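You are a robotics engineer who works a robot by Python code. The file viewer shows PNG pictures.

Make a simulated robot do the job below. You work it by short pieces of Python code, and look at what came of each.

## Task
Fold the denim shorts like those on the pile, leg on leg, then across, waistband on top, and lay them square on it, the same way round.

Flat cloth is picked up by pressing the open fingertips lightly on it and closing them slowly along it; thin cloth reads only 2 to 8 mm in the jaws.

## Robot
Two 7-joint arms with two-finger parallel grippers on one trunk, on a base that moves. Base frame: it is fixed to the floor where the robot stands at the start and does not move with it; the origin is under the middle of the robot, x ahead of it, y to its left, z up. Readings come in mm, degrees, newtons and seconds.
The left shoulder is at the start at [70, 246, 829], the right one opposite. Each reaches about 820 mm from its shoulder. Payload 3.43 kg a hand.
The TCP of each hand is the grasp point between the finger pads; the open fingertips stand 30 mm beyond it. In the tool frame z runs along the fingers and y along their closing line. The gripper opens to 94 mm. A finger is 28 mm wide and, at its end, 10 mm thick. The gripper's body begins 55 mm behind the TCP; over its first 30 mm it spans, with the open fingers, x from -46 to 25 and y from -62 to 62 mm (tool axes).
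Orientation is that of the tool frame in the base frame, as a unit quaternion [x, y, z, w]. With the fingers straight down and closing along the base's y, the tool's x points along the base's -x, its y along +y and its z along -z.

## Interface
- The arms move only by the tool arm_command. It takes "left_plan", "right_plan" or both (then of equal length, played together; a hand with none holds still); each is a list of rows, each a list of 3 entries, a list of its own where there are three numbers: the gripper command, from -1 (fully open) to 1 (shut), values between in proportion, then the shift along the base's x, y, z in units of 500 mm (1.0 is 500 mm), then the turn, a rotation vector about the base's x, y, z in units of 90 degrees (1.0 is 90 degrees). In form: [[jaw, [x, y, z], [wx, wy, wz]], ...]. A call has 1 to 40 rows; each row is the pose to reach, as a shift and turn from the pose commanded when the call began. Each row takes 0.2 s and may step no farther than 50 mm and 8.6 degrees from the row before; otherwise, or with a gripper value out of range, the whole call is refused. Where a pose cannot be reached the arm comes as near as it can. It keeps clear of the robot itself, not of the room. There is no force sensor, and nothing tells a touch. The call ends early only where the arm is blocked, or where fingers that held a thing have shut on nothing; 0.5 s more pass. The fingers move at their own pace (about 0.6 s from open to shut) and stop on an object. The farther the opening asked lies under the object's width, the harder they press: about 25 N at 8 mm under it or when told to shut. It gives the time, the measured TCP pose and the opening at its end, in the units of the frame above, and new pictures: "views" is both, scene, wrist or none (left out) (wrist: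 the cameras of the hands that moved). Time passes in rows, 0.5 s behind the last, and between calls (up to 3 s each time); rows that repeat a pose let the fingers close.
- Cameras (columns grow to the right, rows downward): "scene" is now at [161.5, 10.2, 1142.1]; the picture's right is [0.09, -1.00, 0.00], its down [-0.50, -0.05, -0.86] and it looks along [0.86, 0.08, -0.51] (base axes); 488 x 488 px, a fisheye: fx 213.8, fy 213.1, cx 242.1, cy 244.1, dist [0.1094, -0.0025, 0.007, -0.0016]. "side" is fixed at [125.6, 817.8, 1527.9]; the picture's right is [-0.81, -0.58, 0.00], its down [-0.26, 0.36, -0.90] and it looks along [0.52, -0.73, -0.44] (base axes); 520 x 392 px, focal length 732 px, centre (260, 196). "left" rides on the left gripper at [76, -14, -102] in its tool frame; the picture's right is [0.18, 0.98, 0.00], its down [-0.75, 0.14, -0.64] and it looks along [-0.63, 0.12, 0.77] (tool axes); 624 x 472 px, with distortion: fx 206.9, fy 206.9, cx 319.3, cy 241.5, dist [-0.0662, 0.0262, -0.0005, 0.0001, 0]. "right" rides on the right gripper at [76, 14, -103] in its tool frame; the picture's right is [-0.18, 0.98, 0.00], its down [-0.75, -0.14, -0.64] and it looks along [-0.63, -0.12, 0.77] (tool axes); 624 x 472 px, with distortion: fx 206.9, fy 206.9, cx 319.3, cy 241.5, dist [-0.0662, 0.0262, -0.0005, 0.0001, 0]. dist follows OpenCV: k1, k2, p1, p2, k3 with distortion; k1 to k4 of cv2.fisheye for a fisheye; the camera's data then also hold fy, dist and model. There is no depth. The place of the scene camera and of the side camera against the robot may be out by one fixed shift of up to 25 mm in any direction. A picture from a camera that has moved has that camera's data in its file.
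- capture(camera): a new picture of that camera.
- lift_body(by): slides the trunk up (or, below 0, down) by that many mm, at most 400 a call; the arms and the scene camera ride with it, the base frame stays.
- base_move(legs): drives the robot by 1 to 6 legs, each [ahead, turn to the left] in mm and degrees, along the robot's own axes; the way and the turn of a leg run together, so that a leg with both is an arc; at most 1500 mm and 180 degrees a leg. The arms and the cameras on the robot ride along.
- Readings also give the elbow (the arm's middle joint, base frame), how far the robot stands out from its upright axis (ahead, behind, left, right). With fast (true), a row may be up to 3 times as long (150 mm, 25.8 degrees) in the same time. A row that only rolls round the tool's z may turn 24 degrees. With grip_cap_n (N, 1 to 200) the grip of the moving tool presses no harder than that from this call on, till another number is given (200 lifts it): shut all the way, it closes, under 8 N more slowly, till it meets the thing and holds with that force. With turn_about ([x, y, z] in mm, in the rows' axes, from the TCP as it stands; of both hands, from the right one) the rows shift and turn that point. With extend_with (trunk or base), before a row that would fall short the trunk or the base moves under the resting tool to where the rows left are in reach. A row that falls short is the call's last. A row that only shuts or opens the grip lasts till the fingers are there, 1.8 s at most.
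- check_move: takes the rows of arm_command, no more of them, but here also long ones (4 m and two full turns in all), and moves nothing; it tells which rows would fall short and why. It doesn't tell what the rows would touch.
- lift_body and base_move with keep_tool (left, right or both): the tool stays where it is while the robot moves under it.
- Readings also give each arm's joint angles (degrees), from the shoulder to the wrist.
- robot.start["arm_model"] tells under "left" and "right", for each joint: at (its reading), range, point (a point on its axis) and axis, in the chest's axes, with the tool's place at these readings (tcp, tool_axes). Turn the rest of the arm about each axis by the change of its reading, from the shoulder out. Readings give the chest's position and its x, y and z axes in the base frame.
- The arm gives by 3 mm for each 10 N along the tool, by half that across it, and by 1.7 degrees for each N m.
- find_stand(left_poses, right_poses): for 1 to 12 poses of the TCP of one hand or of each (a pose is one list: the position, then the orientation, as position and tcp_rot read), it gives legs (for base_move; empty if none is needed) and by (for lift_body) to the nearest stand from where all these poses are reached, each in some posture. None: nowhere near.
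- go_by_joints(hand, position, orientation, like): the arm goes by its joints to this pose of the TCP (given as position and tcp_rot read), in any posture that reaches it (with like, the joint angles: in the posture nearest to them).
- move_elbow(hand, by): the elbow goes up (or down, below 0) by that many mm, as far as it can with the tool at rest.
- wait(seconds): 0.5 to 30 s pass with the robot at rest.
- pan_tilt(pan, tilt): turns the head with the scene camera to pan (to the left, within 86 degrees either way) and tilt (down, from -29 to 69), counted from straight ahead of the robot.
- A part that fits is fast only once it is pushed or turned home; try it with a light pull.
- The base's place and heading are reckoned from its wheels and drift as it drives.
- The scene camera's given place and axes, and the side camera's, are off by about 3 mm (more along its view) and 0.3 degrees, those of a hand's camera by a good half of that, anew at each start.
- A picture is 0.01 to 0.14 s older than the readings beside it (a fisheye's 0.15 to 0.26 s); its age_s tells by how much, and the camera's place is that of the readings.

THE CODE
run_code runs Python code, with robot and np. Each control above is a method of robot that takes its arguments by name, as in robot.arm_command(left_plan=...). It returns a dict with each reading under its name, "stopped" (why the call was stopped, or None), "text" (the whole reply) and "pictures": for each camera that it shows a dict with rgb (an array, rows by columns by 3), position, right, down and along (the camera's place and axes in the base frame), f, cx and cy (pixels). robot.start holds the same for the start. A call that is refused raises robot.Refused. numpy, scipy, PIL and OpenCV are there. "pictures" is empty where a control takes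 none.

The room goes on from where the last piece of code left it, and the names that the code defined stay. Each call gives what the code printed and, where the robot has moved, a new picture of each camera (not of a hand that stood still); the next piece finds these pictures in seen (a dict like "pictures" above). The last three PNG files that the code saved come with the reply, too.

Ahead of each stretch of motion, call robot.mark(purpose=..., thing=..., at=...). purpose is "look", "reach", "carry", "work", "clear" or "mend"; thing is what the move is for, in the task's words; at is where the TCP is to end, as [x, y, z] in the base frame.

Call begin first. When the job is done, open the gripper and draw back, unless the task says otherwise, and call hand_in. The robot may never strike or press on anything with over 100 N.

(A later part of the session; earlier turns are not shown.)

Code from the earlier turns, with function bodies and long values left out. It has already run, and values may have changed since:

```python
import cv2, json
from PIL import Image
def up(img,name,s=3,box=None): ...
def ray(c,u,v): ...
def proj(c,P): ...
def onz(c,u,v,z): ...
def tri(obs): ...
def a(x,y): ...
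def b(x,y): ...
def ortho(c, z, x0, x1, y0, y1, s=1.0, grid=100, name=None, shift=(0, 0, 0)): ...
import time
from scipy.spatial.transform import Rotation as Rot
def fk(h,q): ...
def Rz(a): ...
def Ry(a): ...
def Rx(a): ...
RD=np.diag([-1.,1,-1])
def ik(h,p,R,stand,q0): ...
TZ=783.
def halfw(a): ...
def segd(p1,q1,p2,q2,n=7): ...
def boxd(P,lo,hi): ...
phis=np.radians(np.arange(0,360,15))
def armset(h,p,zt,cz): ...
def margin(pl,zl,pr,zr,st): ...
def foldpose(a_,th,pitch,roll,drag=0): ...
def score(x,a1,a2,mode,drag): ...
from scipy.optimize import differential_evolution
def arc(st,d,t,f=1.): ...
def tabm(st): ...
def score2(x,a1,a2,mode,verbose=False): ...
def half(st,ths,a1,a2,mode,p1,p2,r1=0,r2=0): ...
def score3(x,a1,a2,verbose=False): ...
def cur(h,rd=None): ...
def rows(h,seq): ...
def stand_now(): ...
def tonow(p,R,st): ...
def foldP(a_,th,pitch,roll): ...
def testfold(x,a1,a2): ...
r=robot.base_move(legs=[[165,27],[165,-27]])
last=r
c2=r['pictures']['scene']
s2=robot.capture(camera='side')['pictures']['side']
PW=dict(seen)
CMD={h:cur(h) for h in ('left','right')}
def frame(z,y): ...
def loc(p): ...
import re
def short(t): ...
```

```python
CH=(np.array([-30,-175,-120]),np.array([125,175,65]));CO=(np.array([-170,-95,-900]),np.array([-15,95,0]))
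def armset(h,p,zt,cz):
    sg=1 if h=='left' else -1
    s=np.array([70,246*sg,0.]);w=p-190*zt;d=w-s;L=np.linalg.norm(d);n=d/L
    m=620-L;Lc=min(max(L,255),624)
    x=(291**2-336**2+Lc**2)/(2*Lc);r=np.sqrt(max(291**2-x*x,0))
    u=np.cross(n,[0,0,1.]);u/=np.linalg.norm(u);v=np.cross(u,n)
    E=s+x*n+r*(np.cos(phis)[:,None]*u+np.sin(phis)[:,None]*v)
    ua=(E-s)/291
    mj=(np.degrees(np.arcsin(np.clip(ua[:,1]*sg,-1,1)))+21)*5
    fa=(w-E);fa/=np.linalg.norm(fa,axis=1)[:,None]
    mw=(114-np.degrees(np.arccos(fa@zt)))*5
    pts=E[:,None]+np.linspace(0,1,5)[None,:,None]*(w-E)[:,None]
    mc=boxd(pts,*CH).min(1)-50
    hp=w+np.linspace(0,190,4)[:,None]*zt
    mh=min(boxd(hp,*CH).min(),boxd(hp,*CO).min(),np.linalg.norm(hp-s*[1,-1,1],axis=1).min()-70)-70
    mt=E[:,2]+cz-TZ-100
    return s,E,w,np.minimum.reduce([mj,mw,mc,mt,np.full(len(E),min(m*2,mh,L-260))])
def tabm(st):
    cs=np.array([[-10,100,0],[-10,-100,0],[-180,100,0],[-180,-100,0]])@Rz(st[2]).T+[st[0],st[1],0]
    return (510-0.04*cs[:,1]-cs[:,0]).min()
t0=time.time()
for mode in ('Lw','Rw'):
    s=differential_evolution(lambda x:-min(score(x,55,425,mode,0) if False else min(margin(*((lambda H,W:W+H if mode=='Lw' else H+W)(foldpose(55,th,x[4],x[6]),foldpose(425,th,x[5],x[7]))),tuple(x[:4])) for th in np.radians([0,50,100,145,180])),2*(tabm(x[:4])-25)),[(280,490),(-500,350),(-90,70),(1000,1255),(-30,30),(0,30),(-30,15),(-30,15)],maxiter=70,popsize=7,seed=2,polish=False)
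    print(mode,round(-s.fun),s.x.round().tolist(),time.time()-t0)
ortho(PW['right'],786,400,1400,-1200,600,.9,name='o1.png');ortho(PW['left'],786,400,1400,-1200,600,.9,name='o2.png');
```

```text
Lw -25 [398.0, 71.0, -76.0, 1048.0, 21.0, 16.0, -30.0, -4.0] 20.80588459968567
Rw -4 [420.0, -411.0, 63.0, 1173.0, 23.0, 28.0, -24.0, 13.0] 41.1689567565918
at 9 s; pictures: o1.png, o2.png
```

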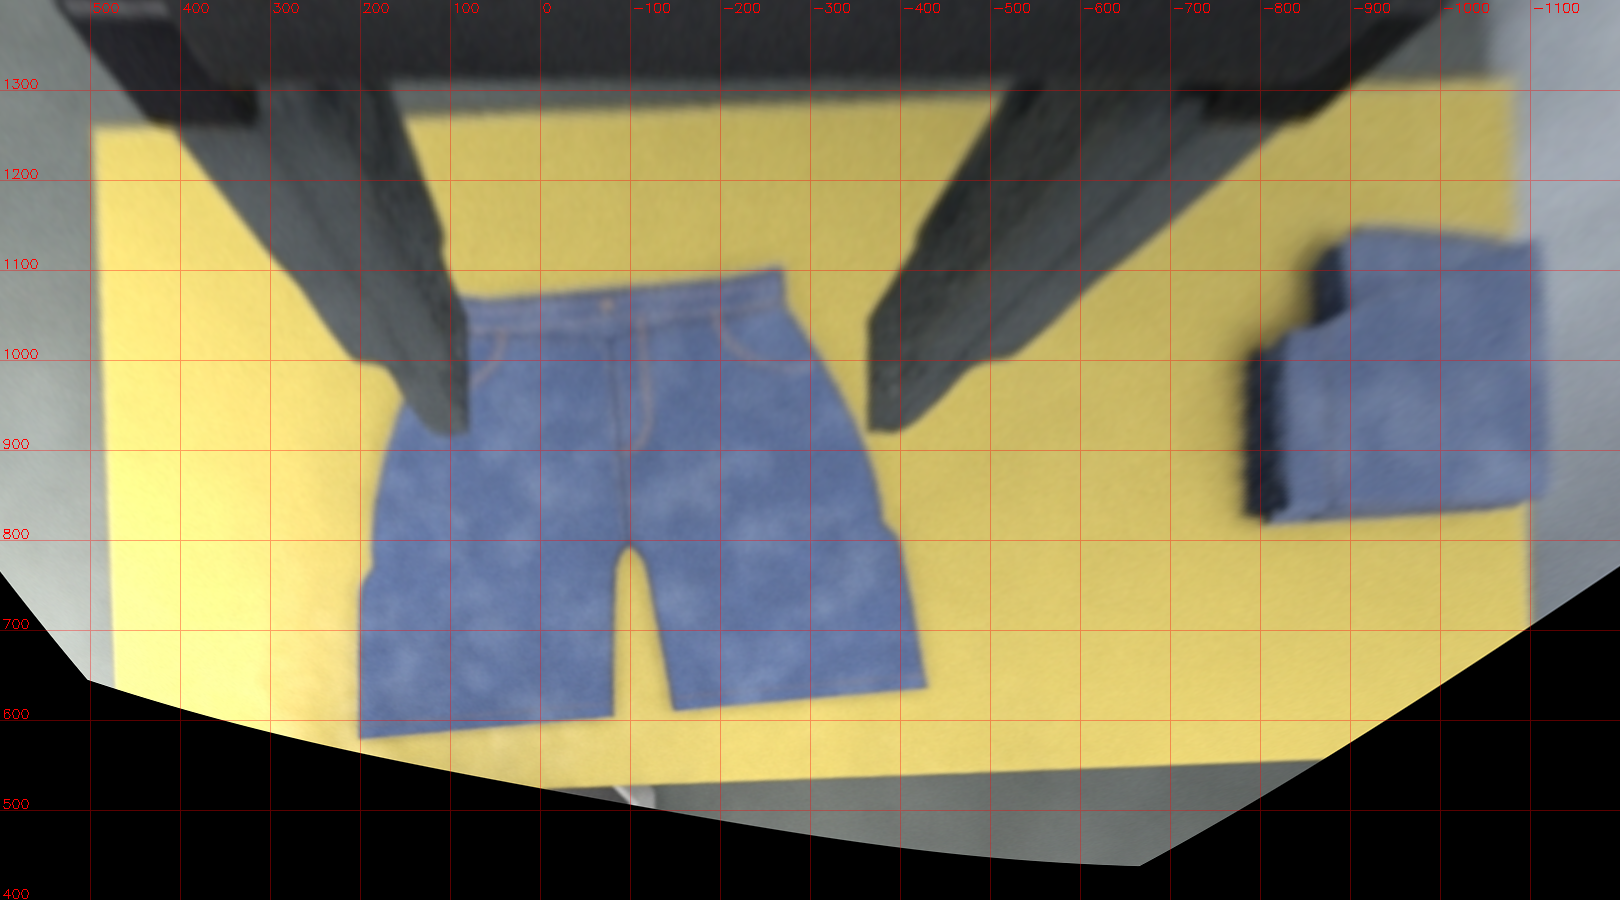

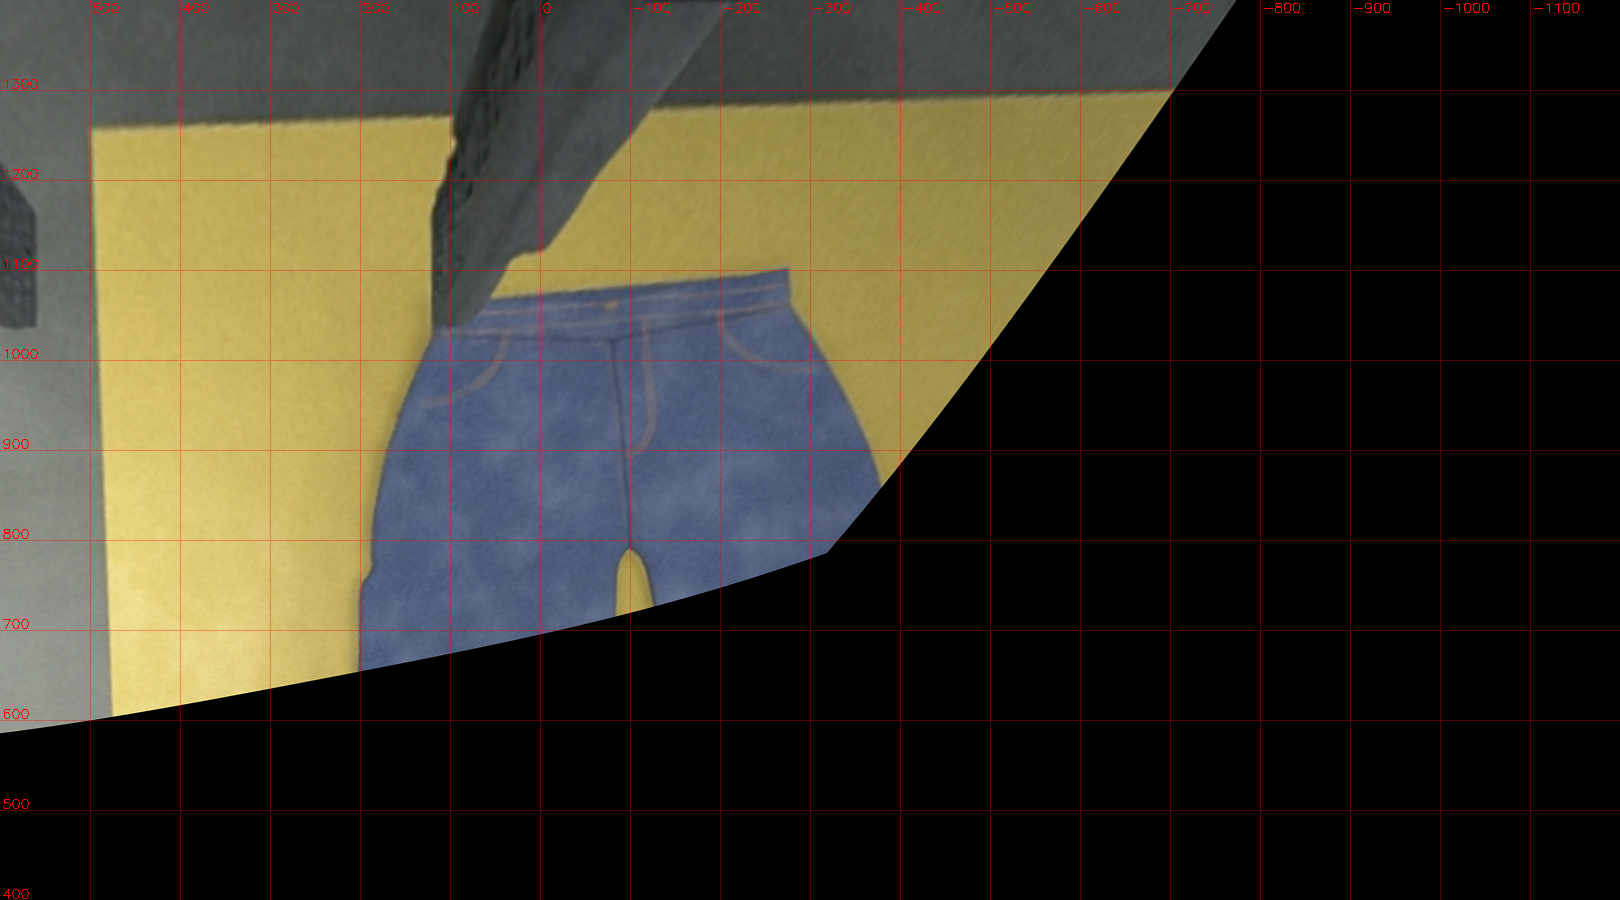

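```python
Hc=np.array([608,-115.]);ang=5.0
av=np.array([np.cos(np.radians(ang)),np.sin(np.radians(ang))]);bv=np.array([-av[1],av[0]])
def tabm(st):
    cs=np.array([[-10,100,0],[-10,-100,0],[-180,100,0],[-180,-100,0]])@Rz(st[2]).T+[st[0],st[1],0]
    return (523-0.037*cs[:,1]-cs[:,0]).min()
def conv(x):
    h0,d0,cz,p1,p2,r1,r2,d,t,tm=x
    return [313+d0*np.cos(np.radians(h0)),76+d0*np.sin(np.radians(h0)),h0,cz,p1,p2,r1,r2,d,t,tm,0]
def score4(x,a1,a2,verbose=False):
    bx,by,hd,cz,p1,p2,r1,r2,d,t,tm,dp1=conv(x)
    A=(bx,by,hd,cz);B=arc(A,d,t);m=[]
    for th,st in [(0,A),(tm/2,A),(tm,A),(tm,arc(A,d,t,.5)),(tm,B),((tm+180)/2,B),(180,B)]:
        th=np.radians(th)
        m.append(margin(*(foldpose(a2,th,p2,r2)+foldpose(a1,th,p1,r1)),st))
    for f in (0,.5,1):m.append((tabm(arc(A,d,t,f))-40)*3)
    if verbose:print(np.round(m),np.round(A),np.round(B))
    return min(min(m),45)-0.5*(abs(p1)+abs(p2))-0.8*(max(r1,0)+max(r2,0))
t0=time.time()
for seed in (1,2):
    a1,a2=45,435
    s=differential_evolution(lambda x:-score4(x,a1,a2),[(-85,-35),(0,200),(1056,1056.1),(0,30),(0,30),(-30,15),(-30,0),(-400,0),(-25,50),(70,125)],maxiter=80,popsize=6,seed=seed,polish=False,tol=1e-4)
    print(a1,a2,round(-s.fun),s.x.round().tolist(),time.time()-t0);score4(s.x,a1,a2,True);testfold(conv(s.x),a1,a2)
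```

```text
45 435 28 [-40.0, 74.0, 1056.0, 0.0, 27.0, 4.0, -21.0, -4.0, 43.0, 107.0] 34.07880640029907
[ 47. 172.  50.  85.  46.  76.  54. 159. 266. 370.] [ 370.   29.  -40. 1056.] [ 366.   30.    4. 1056.]
every row is in reach
45 435 30 [-41.0, 73.0, 1056.0, 1.0, 28.0, 1.0, -26.0, -5.0, 45.0, 107.0] 69.74813175201416
[ 59. 174.  49.  86.  49.  77.  46. 158. 270. 373.] [ 369.   28.  -41. 1056.] [ 364.   30.    4. 1056.]
every row is in reach
at 9 s; pictures: scene, side
```

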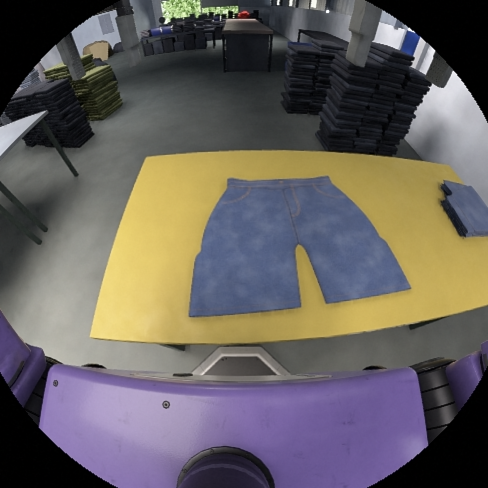

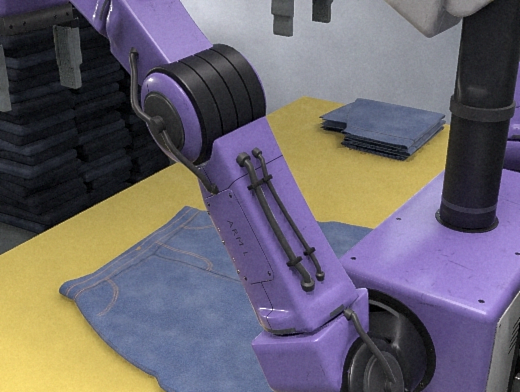

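```python
from scipy.spatial.transform import Slerp
def jaw(gap):return 1-2*gap/94.
JAW={'left':-1.,'right':-1.}
def sync():
    global CMD
    CMD={h:cur(h) for h in ('left','right')}
def path(h,way,n,ease=True):
    # way: list of (jaw,p,R); n rows evenly along it, with gentle start and stop
    W=[(JAW[h],)+CMD[h]]+list(way)
    d=[max(np.linalg.norm(np.array(W[i+1][1])-W[i][1])/50,np.degrees(Rot.from_matrix(W[i+1][2]@W[i][2].T).magnitude())/8.6,1e-3) for i in range(len(W)-1)]
    s=np.r_[0,np.cumsum(d)]/sum(d);t=np.arange(1,n+1)/n
    if ease:t=0.5*t+0.5*(t*t*(3-2*t))
    t=np.clip(t,0,s[-1])
    sl=Slerp(s,Rot.from_matrix([w[2] for w in W]));P=np.array([w[1] for w in W],float);J=[w[0] for w in W]
    return [(np.interp(x,s,J),np.array([np.interp(x,s,P[:,k]) for k in range(3)]),sl(x).as_matrix()) for x in t]
def chk(L=None,R=None):
    kw={}
    if L:kw['left_plan']=rows('left',L)
    if R:kw['right_plan']=rows('right',R)
    return robot.check_move(**kw)['text']
def run(L=None,R=None,views='none',**kw):
    global last
    if L:kw['left_plan']=rows('left',L)
    if R:kw['right_plan']=rows('right',R)
    if views!='none':kw['views']=views
    r=robot.arm_command(**kw);last=r
    for h,q in (('left',L),('right',R)):
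        if q:
            p,Rm=cur(h)
            print(h,'cmd',np.round(q[-1][1],1),'meas-cmd',np.round(p-q[-1][1],1),'rot err',round(np.degrees(Rot.from_matrix(Rm@q[-1][2].T).magnitude()),1),'gap',r[h+'_finger_gap'])
            CMD[h]=(np.array(q[-1][1],float),q[-1][2]) if not r['stopped'] else (p,Rm);JAW[h]=q[-1][0]
    if r['stopped']:print('STOPPED',r['stopped'],r['text'])
    return r
def base(legs,**kw):
    global last
    last=robot.base_move(legs=legs,**kw);sync();print(last['stopped'],last['robot x, y, heading'],last['chest position']);return last
def AB(a_,b_,z):return np.r_[Hc+a_*av+b_*bv,z]
RH=Rz(ang)@Rx(3)@RD           # outer (-y) fingertip a little lower
RW=Rz(ang)@Ry(-25)@Rx(3)@RD
print((RH@[0,-35,30]),(RH@[0,35,30]))
gH=AB(45,-314+27,TZ+30);gW=AB(438,-194+27,TZ+32)
robot.mark(purpose="reach",thing="denim shorts, right side seam",at=gH.round().tolist())
base([[0,-40],[76,-1.5]])
L=path('left',[(jaw(60),gW+[0,0,70],RW)],16);R=path('right',[(jaw(60),gH+[0,0,70],RH)],16)
t=chk(L,R);print(t)
if t.startswith('every'):run(L,R)
print(last['text'])
```

```text
[  2.90942908 -33.25492661 -31.79064451] [ -3.18311183  36.38313474 -28.12712757]
None [370.4, 28.2, -41.4] [371.2, 29.2, 1056.1]
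every row is in reach
left cmd [1058.9 -243.2  885. ] meas-cmd [ 1.  -1.3 -1.1] rot err 0.1 gap 61.2
right cmd [ 677.8 -397.   883. ] meas-cmd [ 1.2 -0.9 -0.7] rot err 0.4 gap 61.2
t: 15.9
left_position: [1059.9, -244.5, 883.9]
left_tcp_rot: [-0.047, 0.975, 0.035, 0.215]
left_finger_gap: 61.2
left_joint angles: [119.2, -13.9, -12.9, 55.5, 11.4, -60.6, 73.7]
left_elbow: [741.0, -55.0, 1168.0]
right_position: [679.0, -397.9, 882.3]
right_tcp_rot: [-0.042, 0.999, 0.024, -0.003]
right_finger_gap: 61.2
right_joint angles: [108.8, 33.4, 69.3, 94.9, -43.9, -94.0, 38.4]
right_elbow: [355.0, -468.0, 1129.0]
left joints allow a turn about the tool's z of: [280.0, -90.0]
right joints allow a turn about the tool's z of: [190.0, -250.0]
trunk travel left (down, up): [-636.0, 204.0]
robot x, y, heading: [370.4, 28.1, -41.4]
stands out: [740.0, 270.0, 310.0, 460.0]
chest position: [372.1, 28.2, 1055.6]
chest axes: [[0.7476, -0.6641, 0.0], [0.6641, 0.7476, 0.0], [0.0, 0.0, 1.0]]
head pan, tilt: [-0.1, 57.9]
at 16 s; pictures: scene, right, left, side
```

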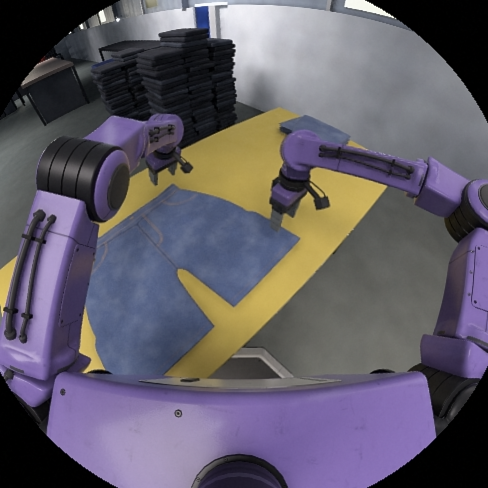

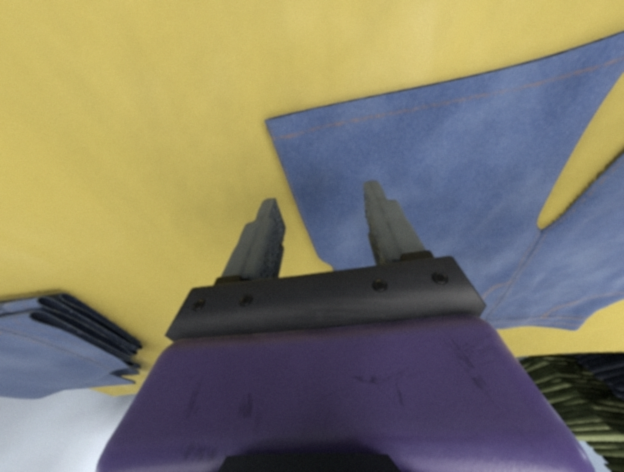

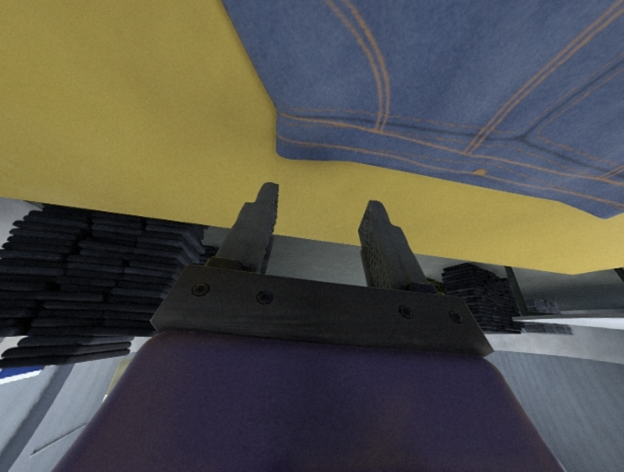

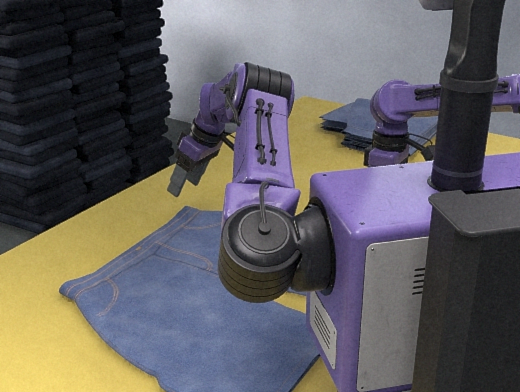

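```python
PH=dict(seen)
print('button',tri([(PH['left'],480.5,172.5),(PW['left'],182.5,174.5)]))
print('crotch',tri([(PH['right'],541,230),(PW['left'],152,55),(PW['right'],326,147.5)]))
print('hemR',tri([(PH['right'],265.5,121),(PW['right'],190.5,111)]))
for z in (783,787,791): print(z,onz(PH['right'],265.5,121,z).round(1),onz(PH['right'],541,230,z).round(1),onz(PH['left'],480.5,172.5,z).round(1))
def mark_tips(im,x0,x1,y0,y1,s,p,R,gap):
    for sg in (-1,1):
        q=np.array([p+R@[dx,sg*(gap/2+dy),30] for dx,dy in ((-14,0),(14,0),(14,10),(-14,10))])
        cv2.polylines(im,[np.stack([(y1-q[:,1])*s,(x1-q[:,0])*s],1).astype(np.int32)],True,(0,255,0),1)
    return im
im=ortho(PH['right'],787,580,850,-500,-50,3,grid=50);Image.fromarray(mark_tips(im,580,850,-500,-50,3,gH,RH,61)).save('o1.png')
im=ortho(PH['left'],789,950,1180,-380,50,3,grid=50);Image.fromarray(mark_tips(im,950,1180,-380,50,3,gW,RW,61)).save('o2.png')
up(PH['right']['rgb'],'r.png',6,(0,270,180,420))
```

```text
button (array([1053.6,  -85.4,  795.2]), [1.3, 1.3])
crotch (array([793.7, -97.8, 780. ]), [1.6, 3.4, 3.1])
hemR (array([ 635.6, -440.9,  759.4]), [3.4, 3.4])
783 [ 629.2 -435.2  783. ] [ 790.9 -104.4  783. ] [1060.5  -70.6  783. ]
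787 [ 628.7 -434.4  787. ] [ 787.2 -110.2  787. ] [1057.7  -75.7  787. ]
791 [ 628.2 -433.7  791. ] [ 783.5 -115.9  791. ] [1055.   -80.7  791. ]
at 16 s; pictures: o1.png, o2.png, r.png
```

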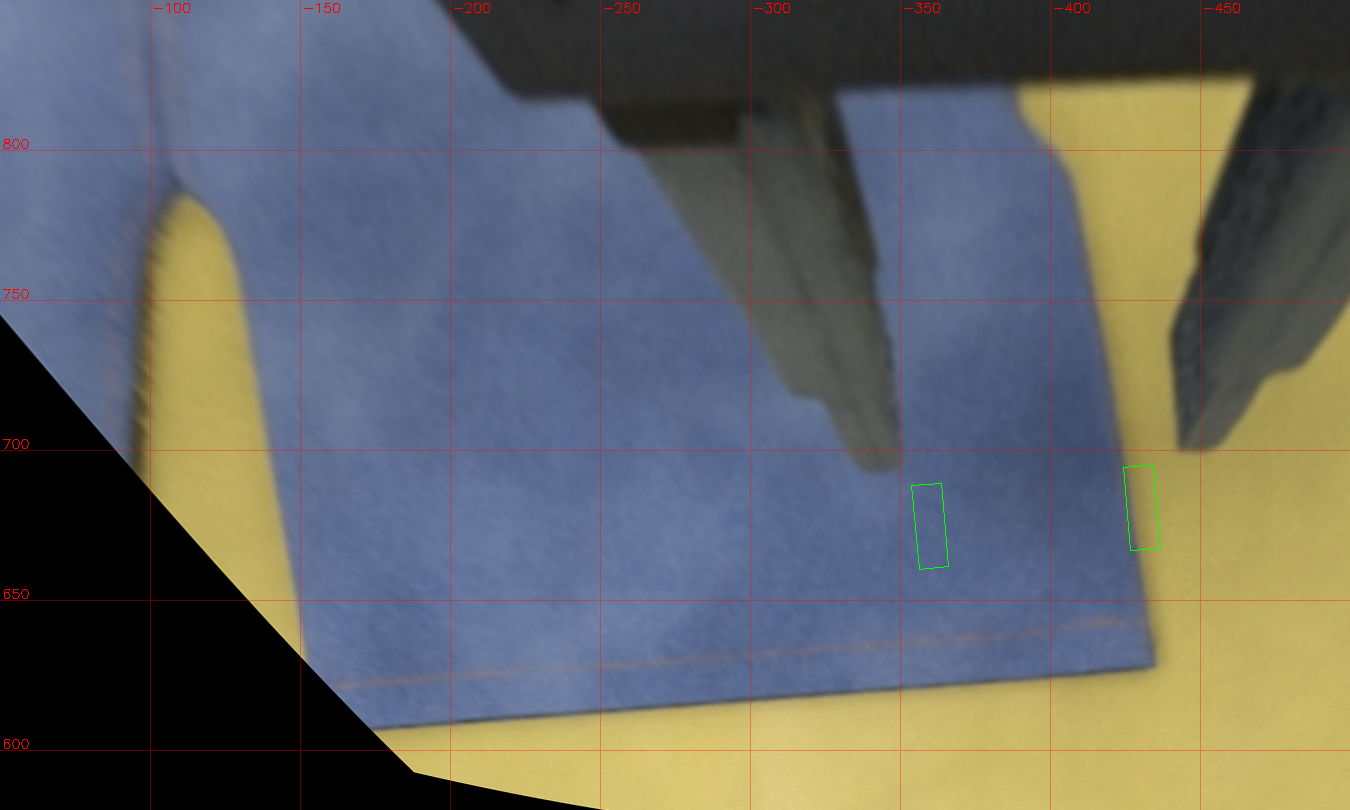

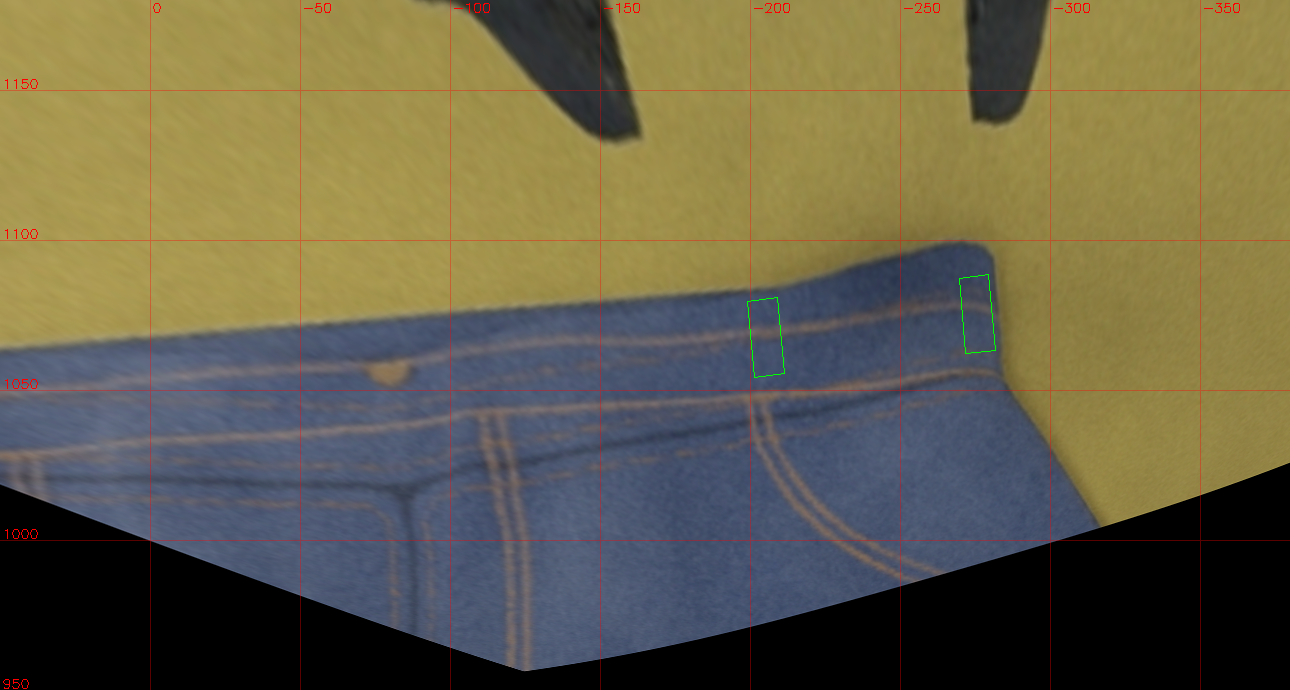

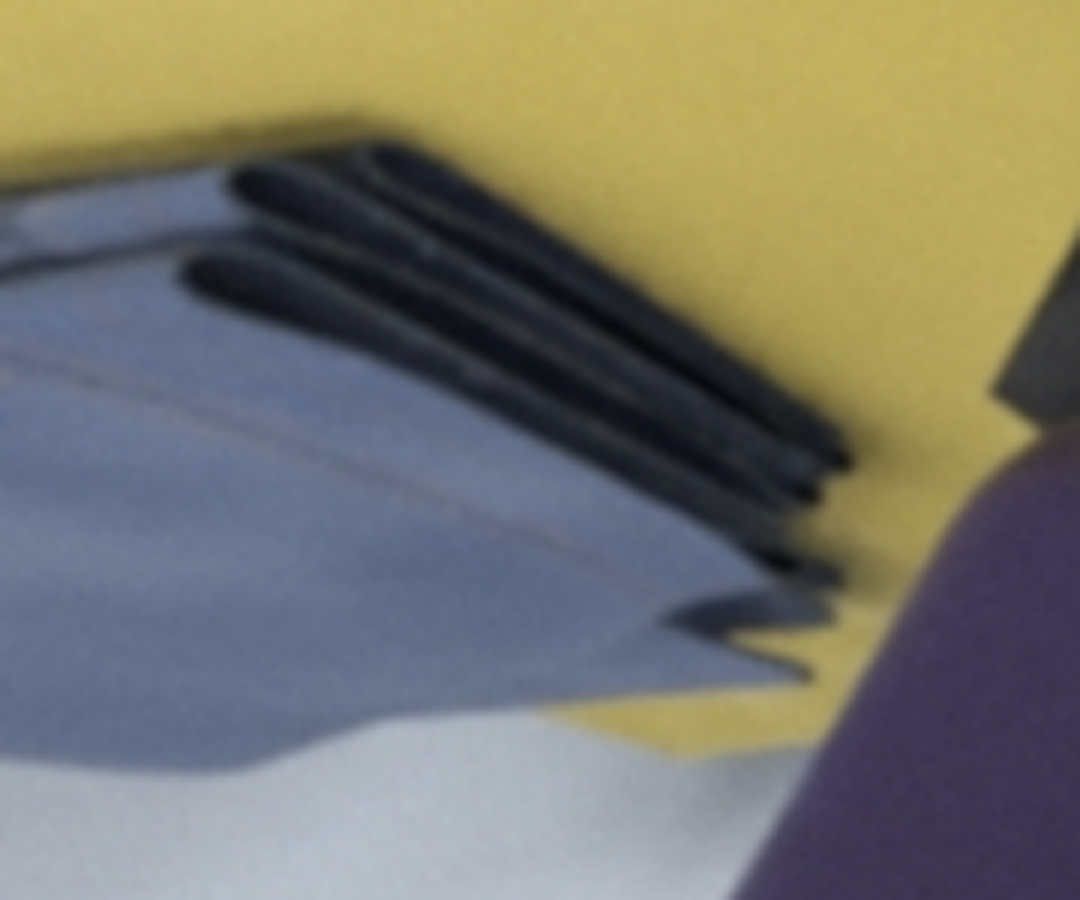

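```python
def low(R,gap):return min((R@[dx,sy*(gap/2+4),30])[2] for dx in (-12,12) for sy in (-1,1))
gH=np.array([673,-401.5,780-low(RH,61)]);gW=np.array([1055,-259,780-low(RW,61)])
print(gH,gW)
robot.mark(purpose="reach",thing="denim shorts, right side seam",at=gH.round().tolist())
L=path('left',[(jaw(60),gW+[0,0,30],RW),(jaw(60),gW,RW)],7);R=path('right',[(jaw(60),gH+[0,0,30],RH),(jaw(60),gH,RH)],7)
run(L,R);print(last['chest position'])
```

```text
[ 673.         -401.5         811.76447653] [1055.         -259.          813.85981157]
left cmd [1055.  -259.   813.9] meas-cmd [ 0.8 -1.3  1.4] rot err 0.3 gap 60.8
right cmd [ 673.  -401.5  811.8] meas-cmd [ 1.  -1.4  0.2] rot err 0.3 gap 61.2
[371.4, 28.4, 1056.2]
at 18 s; pictures: scene, right, left, side
```

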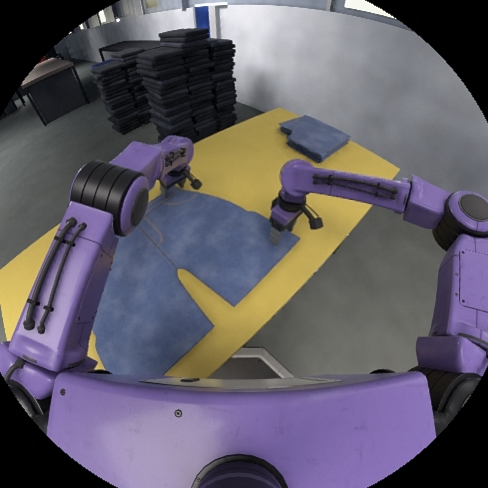

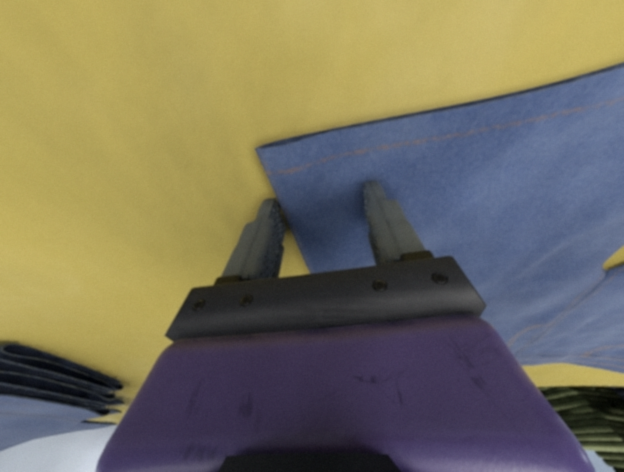

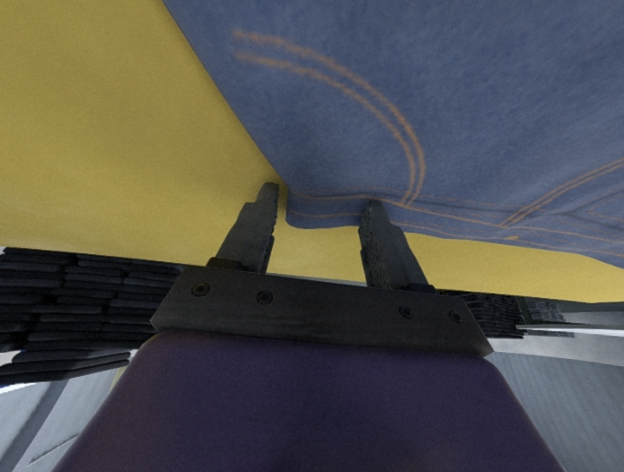

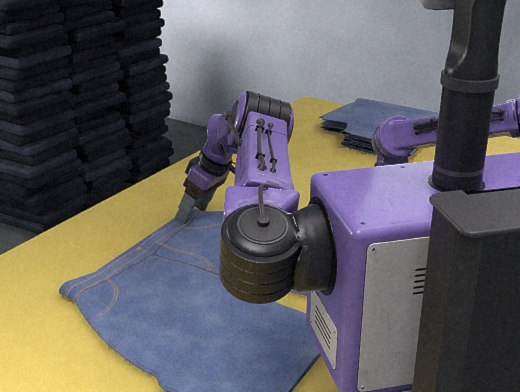

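```python
PG=dict(seen)
print('crotch',tri([(PH['right'],541,230),(PG['right'],603,267)]))
print('hem',tri([(PH['right'],265.5,121),(PG['right'],255.5,148.5)]))
print('button',tri([(PH['left'],480.5,172.5),(PG['left'],512,238)]))
print('pocket',tri([(PH['left'],379,130),(PG['left'],408,204)]))
up(PG['right']['rgb'],'r.png',6,(220,110,440,280));up(PG['left']['rgb'],'l.png',6,(220,120,440,280))
```

```text
crotch (array([803.1, -84. , 769.2]), [0.8, 0.8])
hem (array([ 628.6, -435.1,  785.6]), [0.5, 0.5])
button (array([1054.7,  -81.8,  791.8]), [0.2, 0.2])
pocket (array([1045.8, -200.3,  788.5]), [1.0, 1.0])
at 18 s; pictures: r.png, l.png
```

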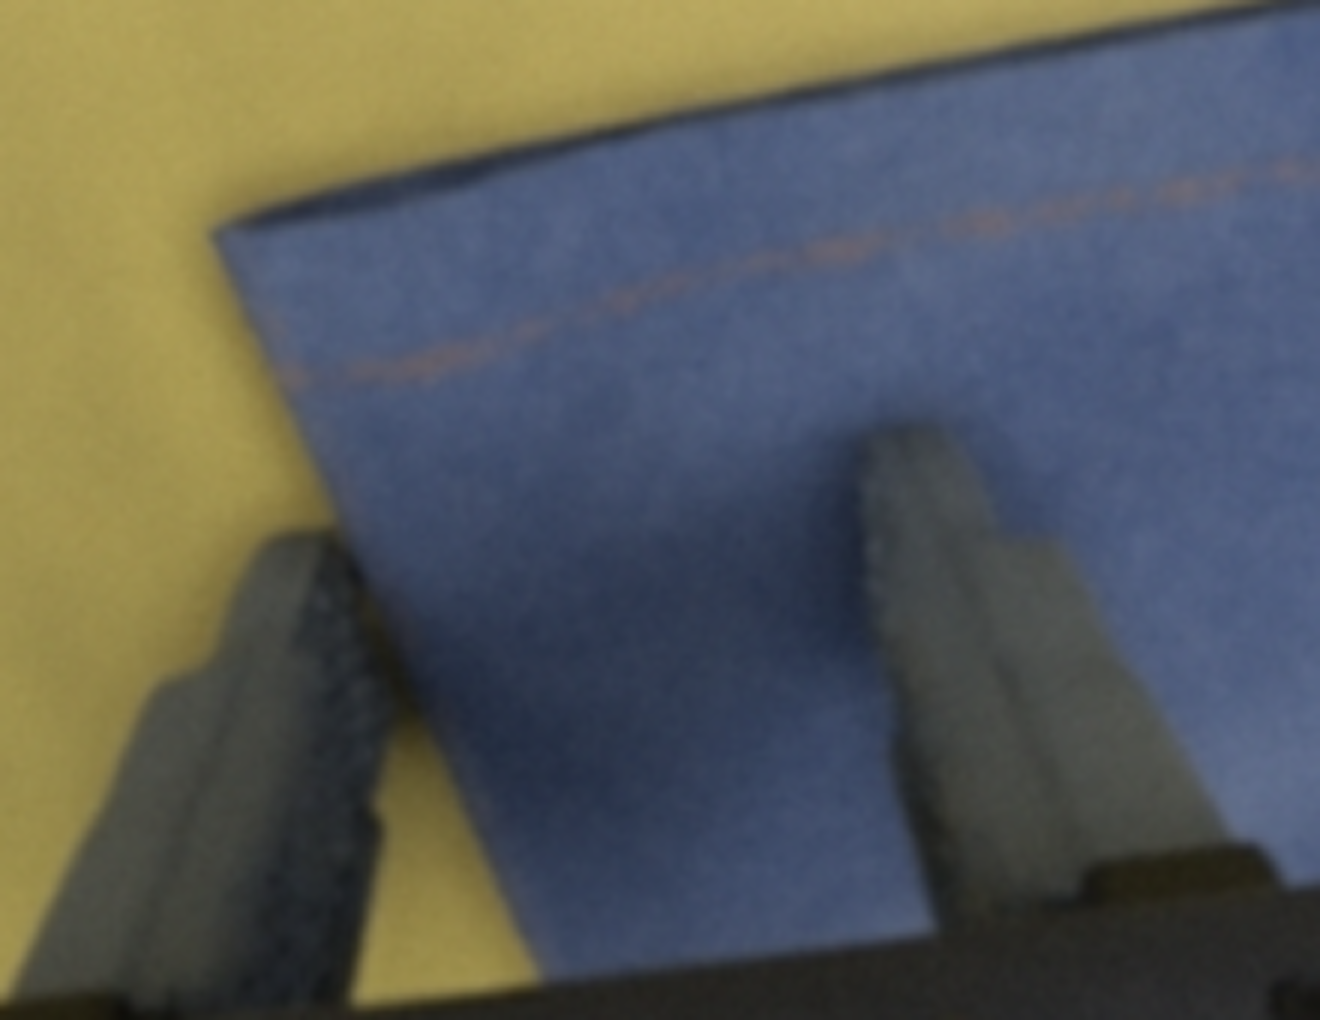

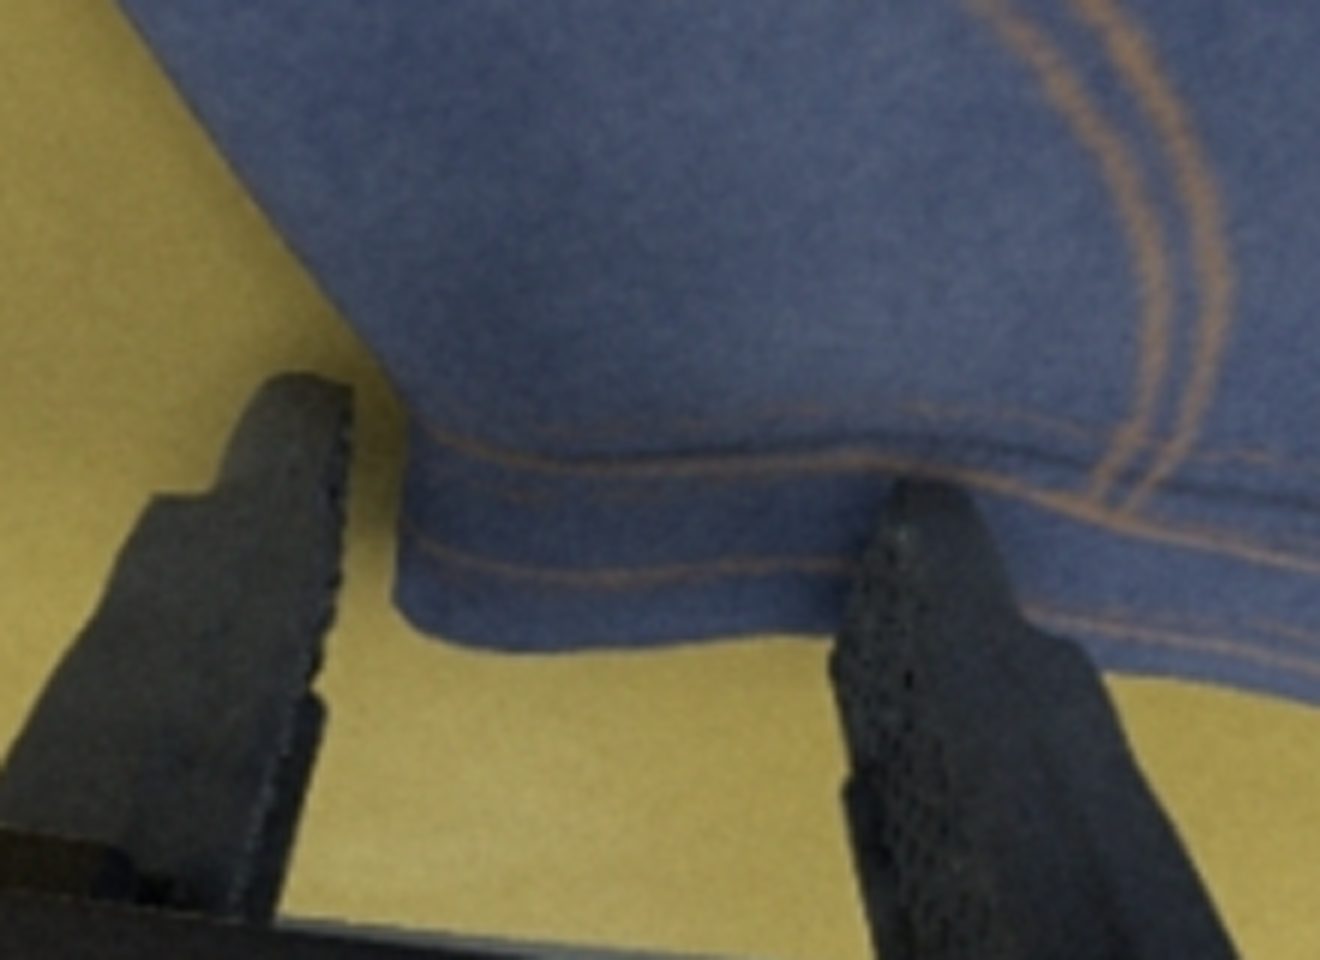

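```python
robot.mark(purpose="work",thing="denim shorts, pinch the right side seam",at=gH.round().tolist())
gaps=[60,54,47,40,33,26,20,14,0,0]
dz=np.array([.6,.8,1,1,1,1,1,1,1,1])
L=[(jaw(g),gW-[0,0,1.2*d],RW) for g,d in zip(gaps,dz)];R=[(jaw(g),gH-[0,0,2.2*d],RH) for g,d in zip(gaps,dz)]
run(L,R);
```

```text
left cmd [1055.  -259.   812.7] meas-cmd [-0.1 -1.1  4.5] rot err 0.3 gap 8.4
right cmd [ 673.  -401.5  809.6] meas-cmd [ 1.9 -0.4  4.2] rot err 0.2 gap 8.4
at 26 s; pictures: scene, right, left, side
```

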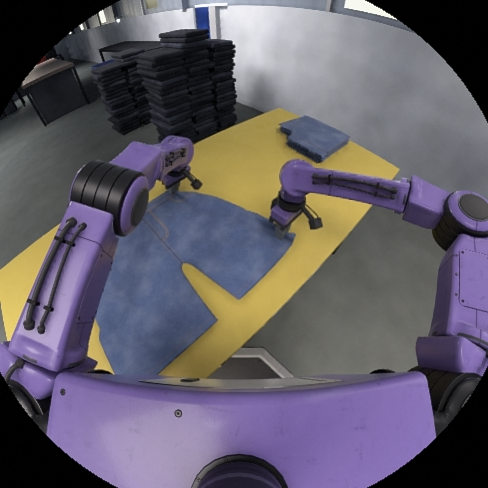

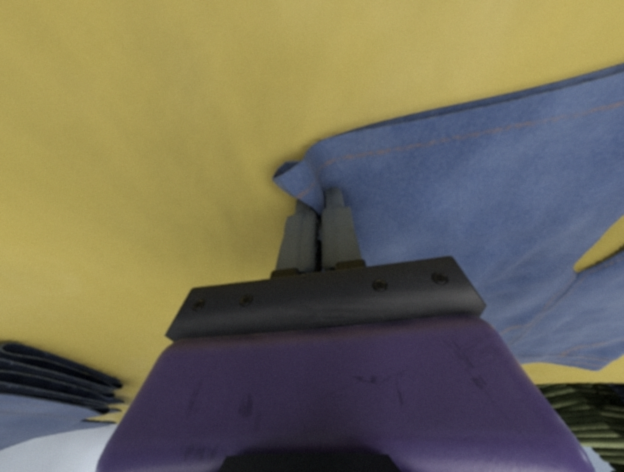

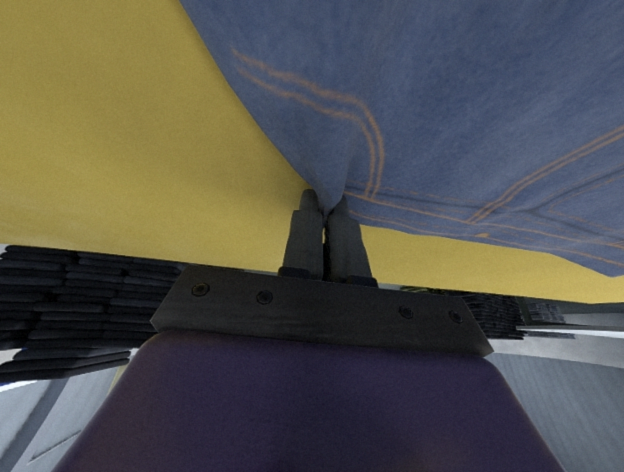

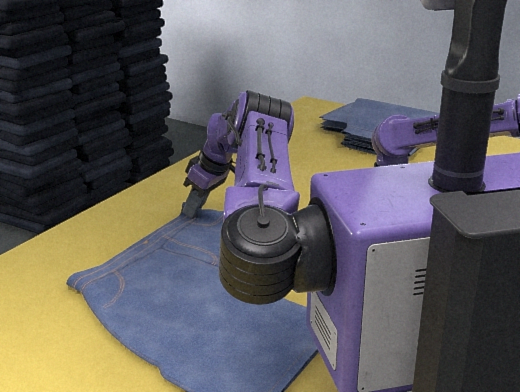

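```python
PC=dict(seen)
SH=np.array([10,-11,-7.])
def shf():return Rz(last['robot x, y, heading'][2])@SH
o1=ortho(PG['scene'],785,500,1200,-520,300,1.0,shift=SH);o2=ortho(PC['scene'],785,500,1200,-520,300,1.0,shift=SH)
Image.fromarray(np.hstack([o1,o2])).save('o1.png')
o1=ortho(PG['side'],785,500,1200,-520,300,1.0,shift=SH);o2=ortho(PC['side'],785,500,1200,-520,300,1.0,shift=SH)
Image.fromarray(np.hstack([o1,o2])).save('o2.png')
print('crotch',onz(PG['right'],603,267,786),onz(PC['right'],576,271,786))
print('button',onz(PG['left'],512,238,791.8),onz(PC['left'],484,235,791.8))
up(PC['right']['rgb'],'r.png',6,(220,110,440,280))
```

```text
crotch [ 778.72670812 -120.30581921  786.        ] [ 786.90053821 -135.39278074  786.        ]
button [1054.84493843  -81.92717803  791.8       ] [1059.22321322 -108.21784579  791.8       ]
at 26 s; pictures: o1.png, o2.png, r.png
```

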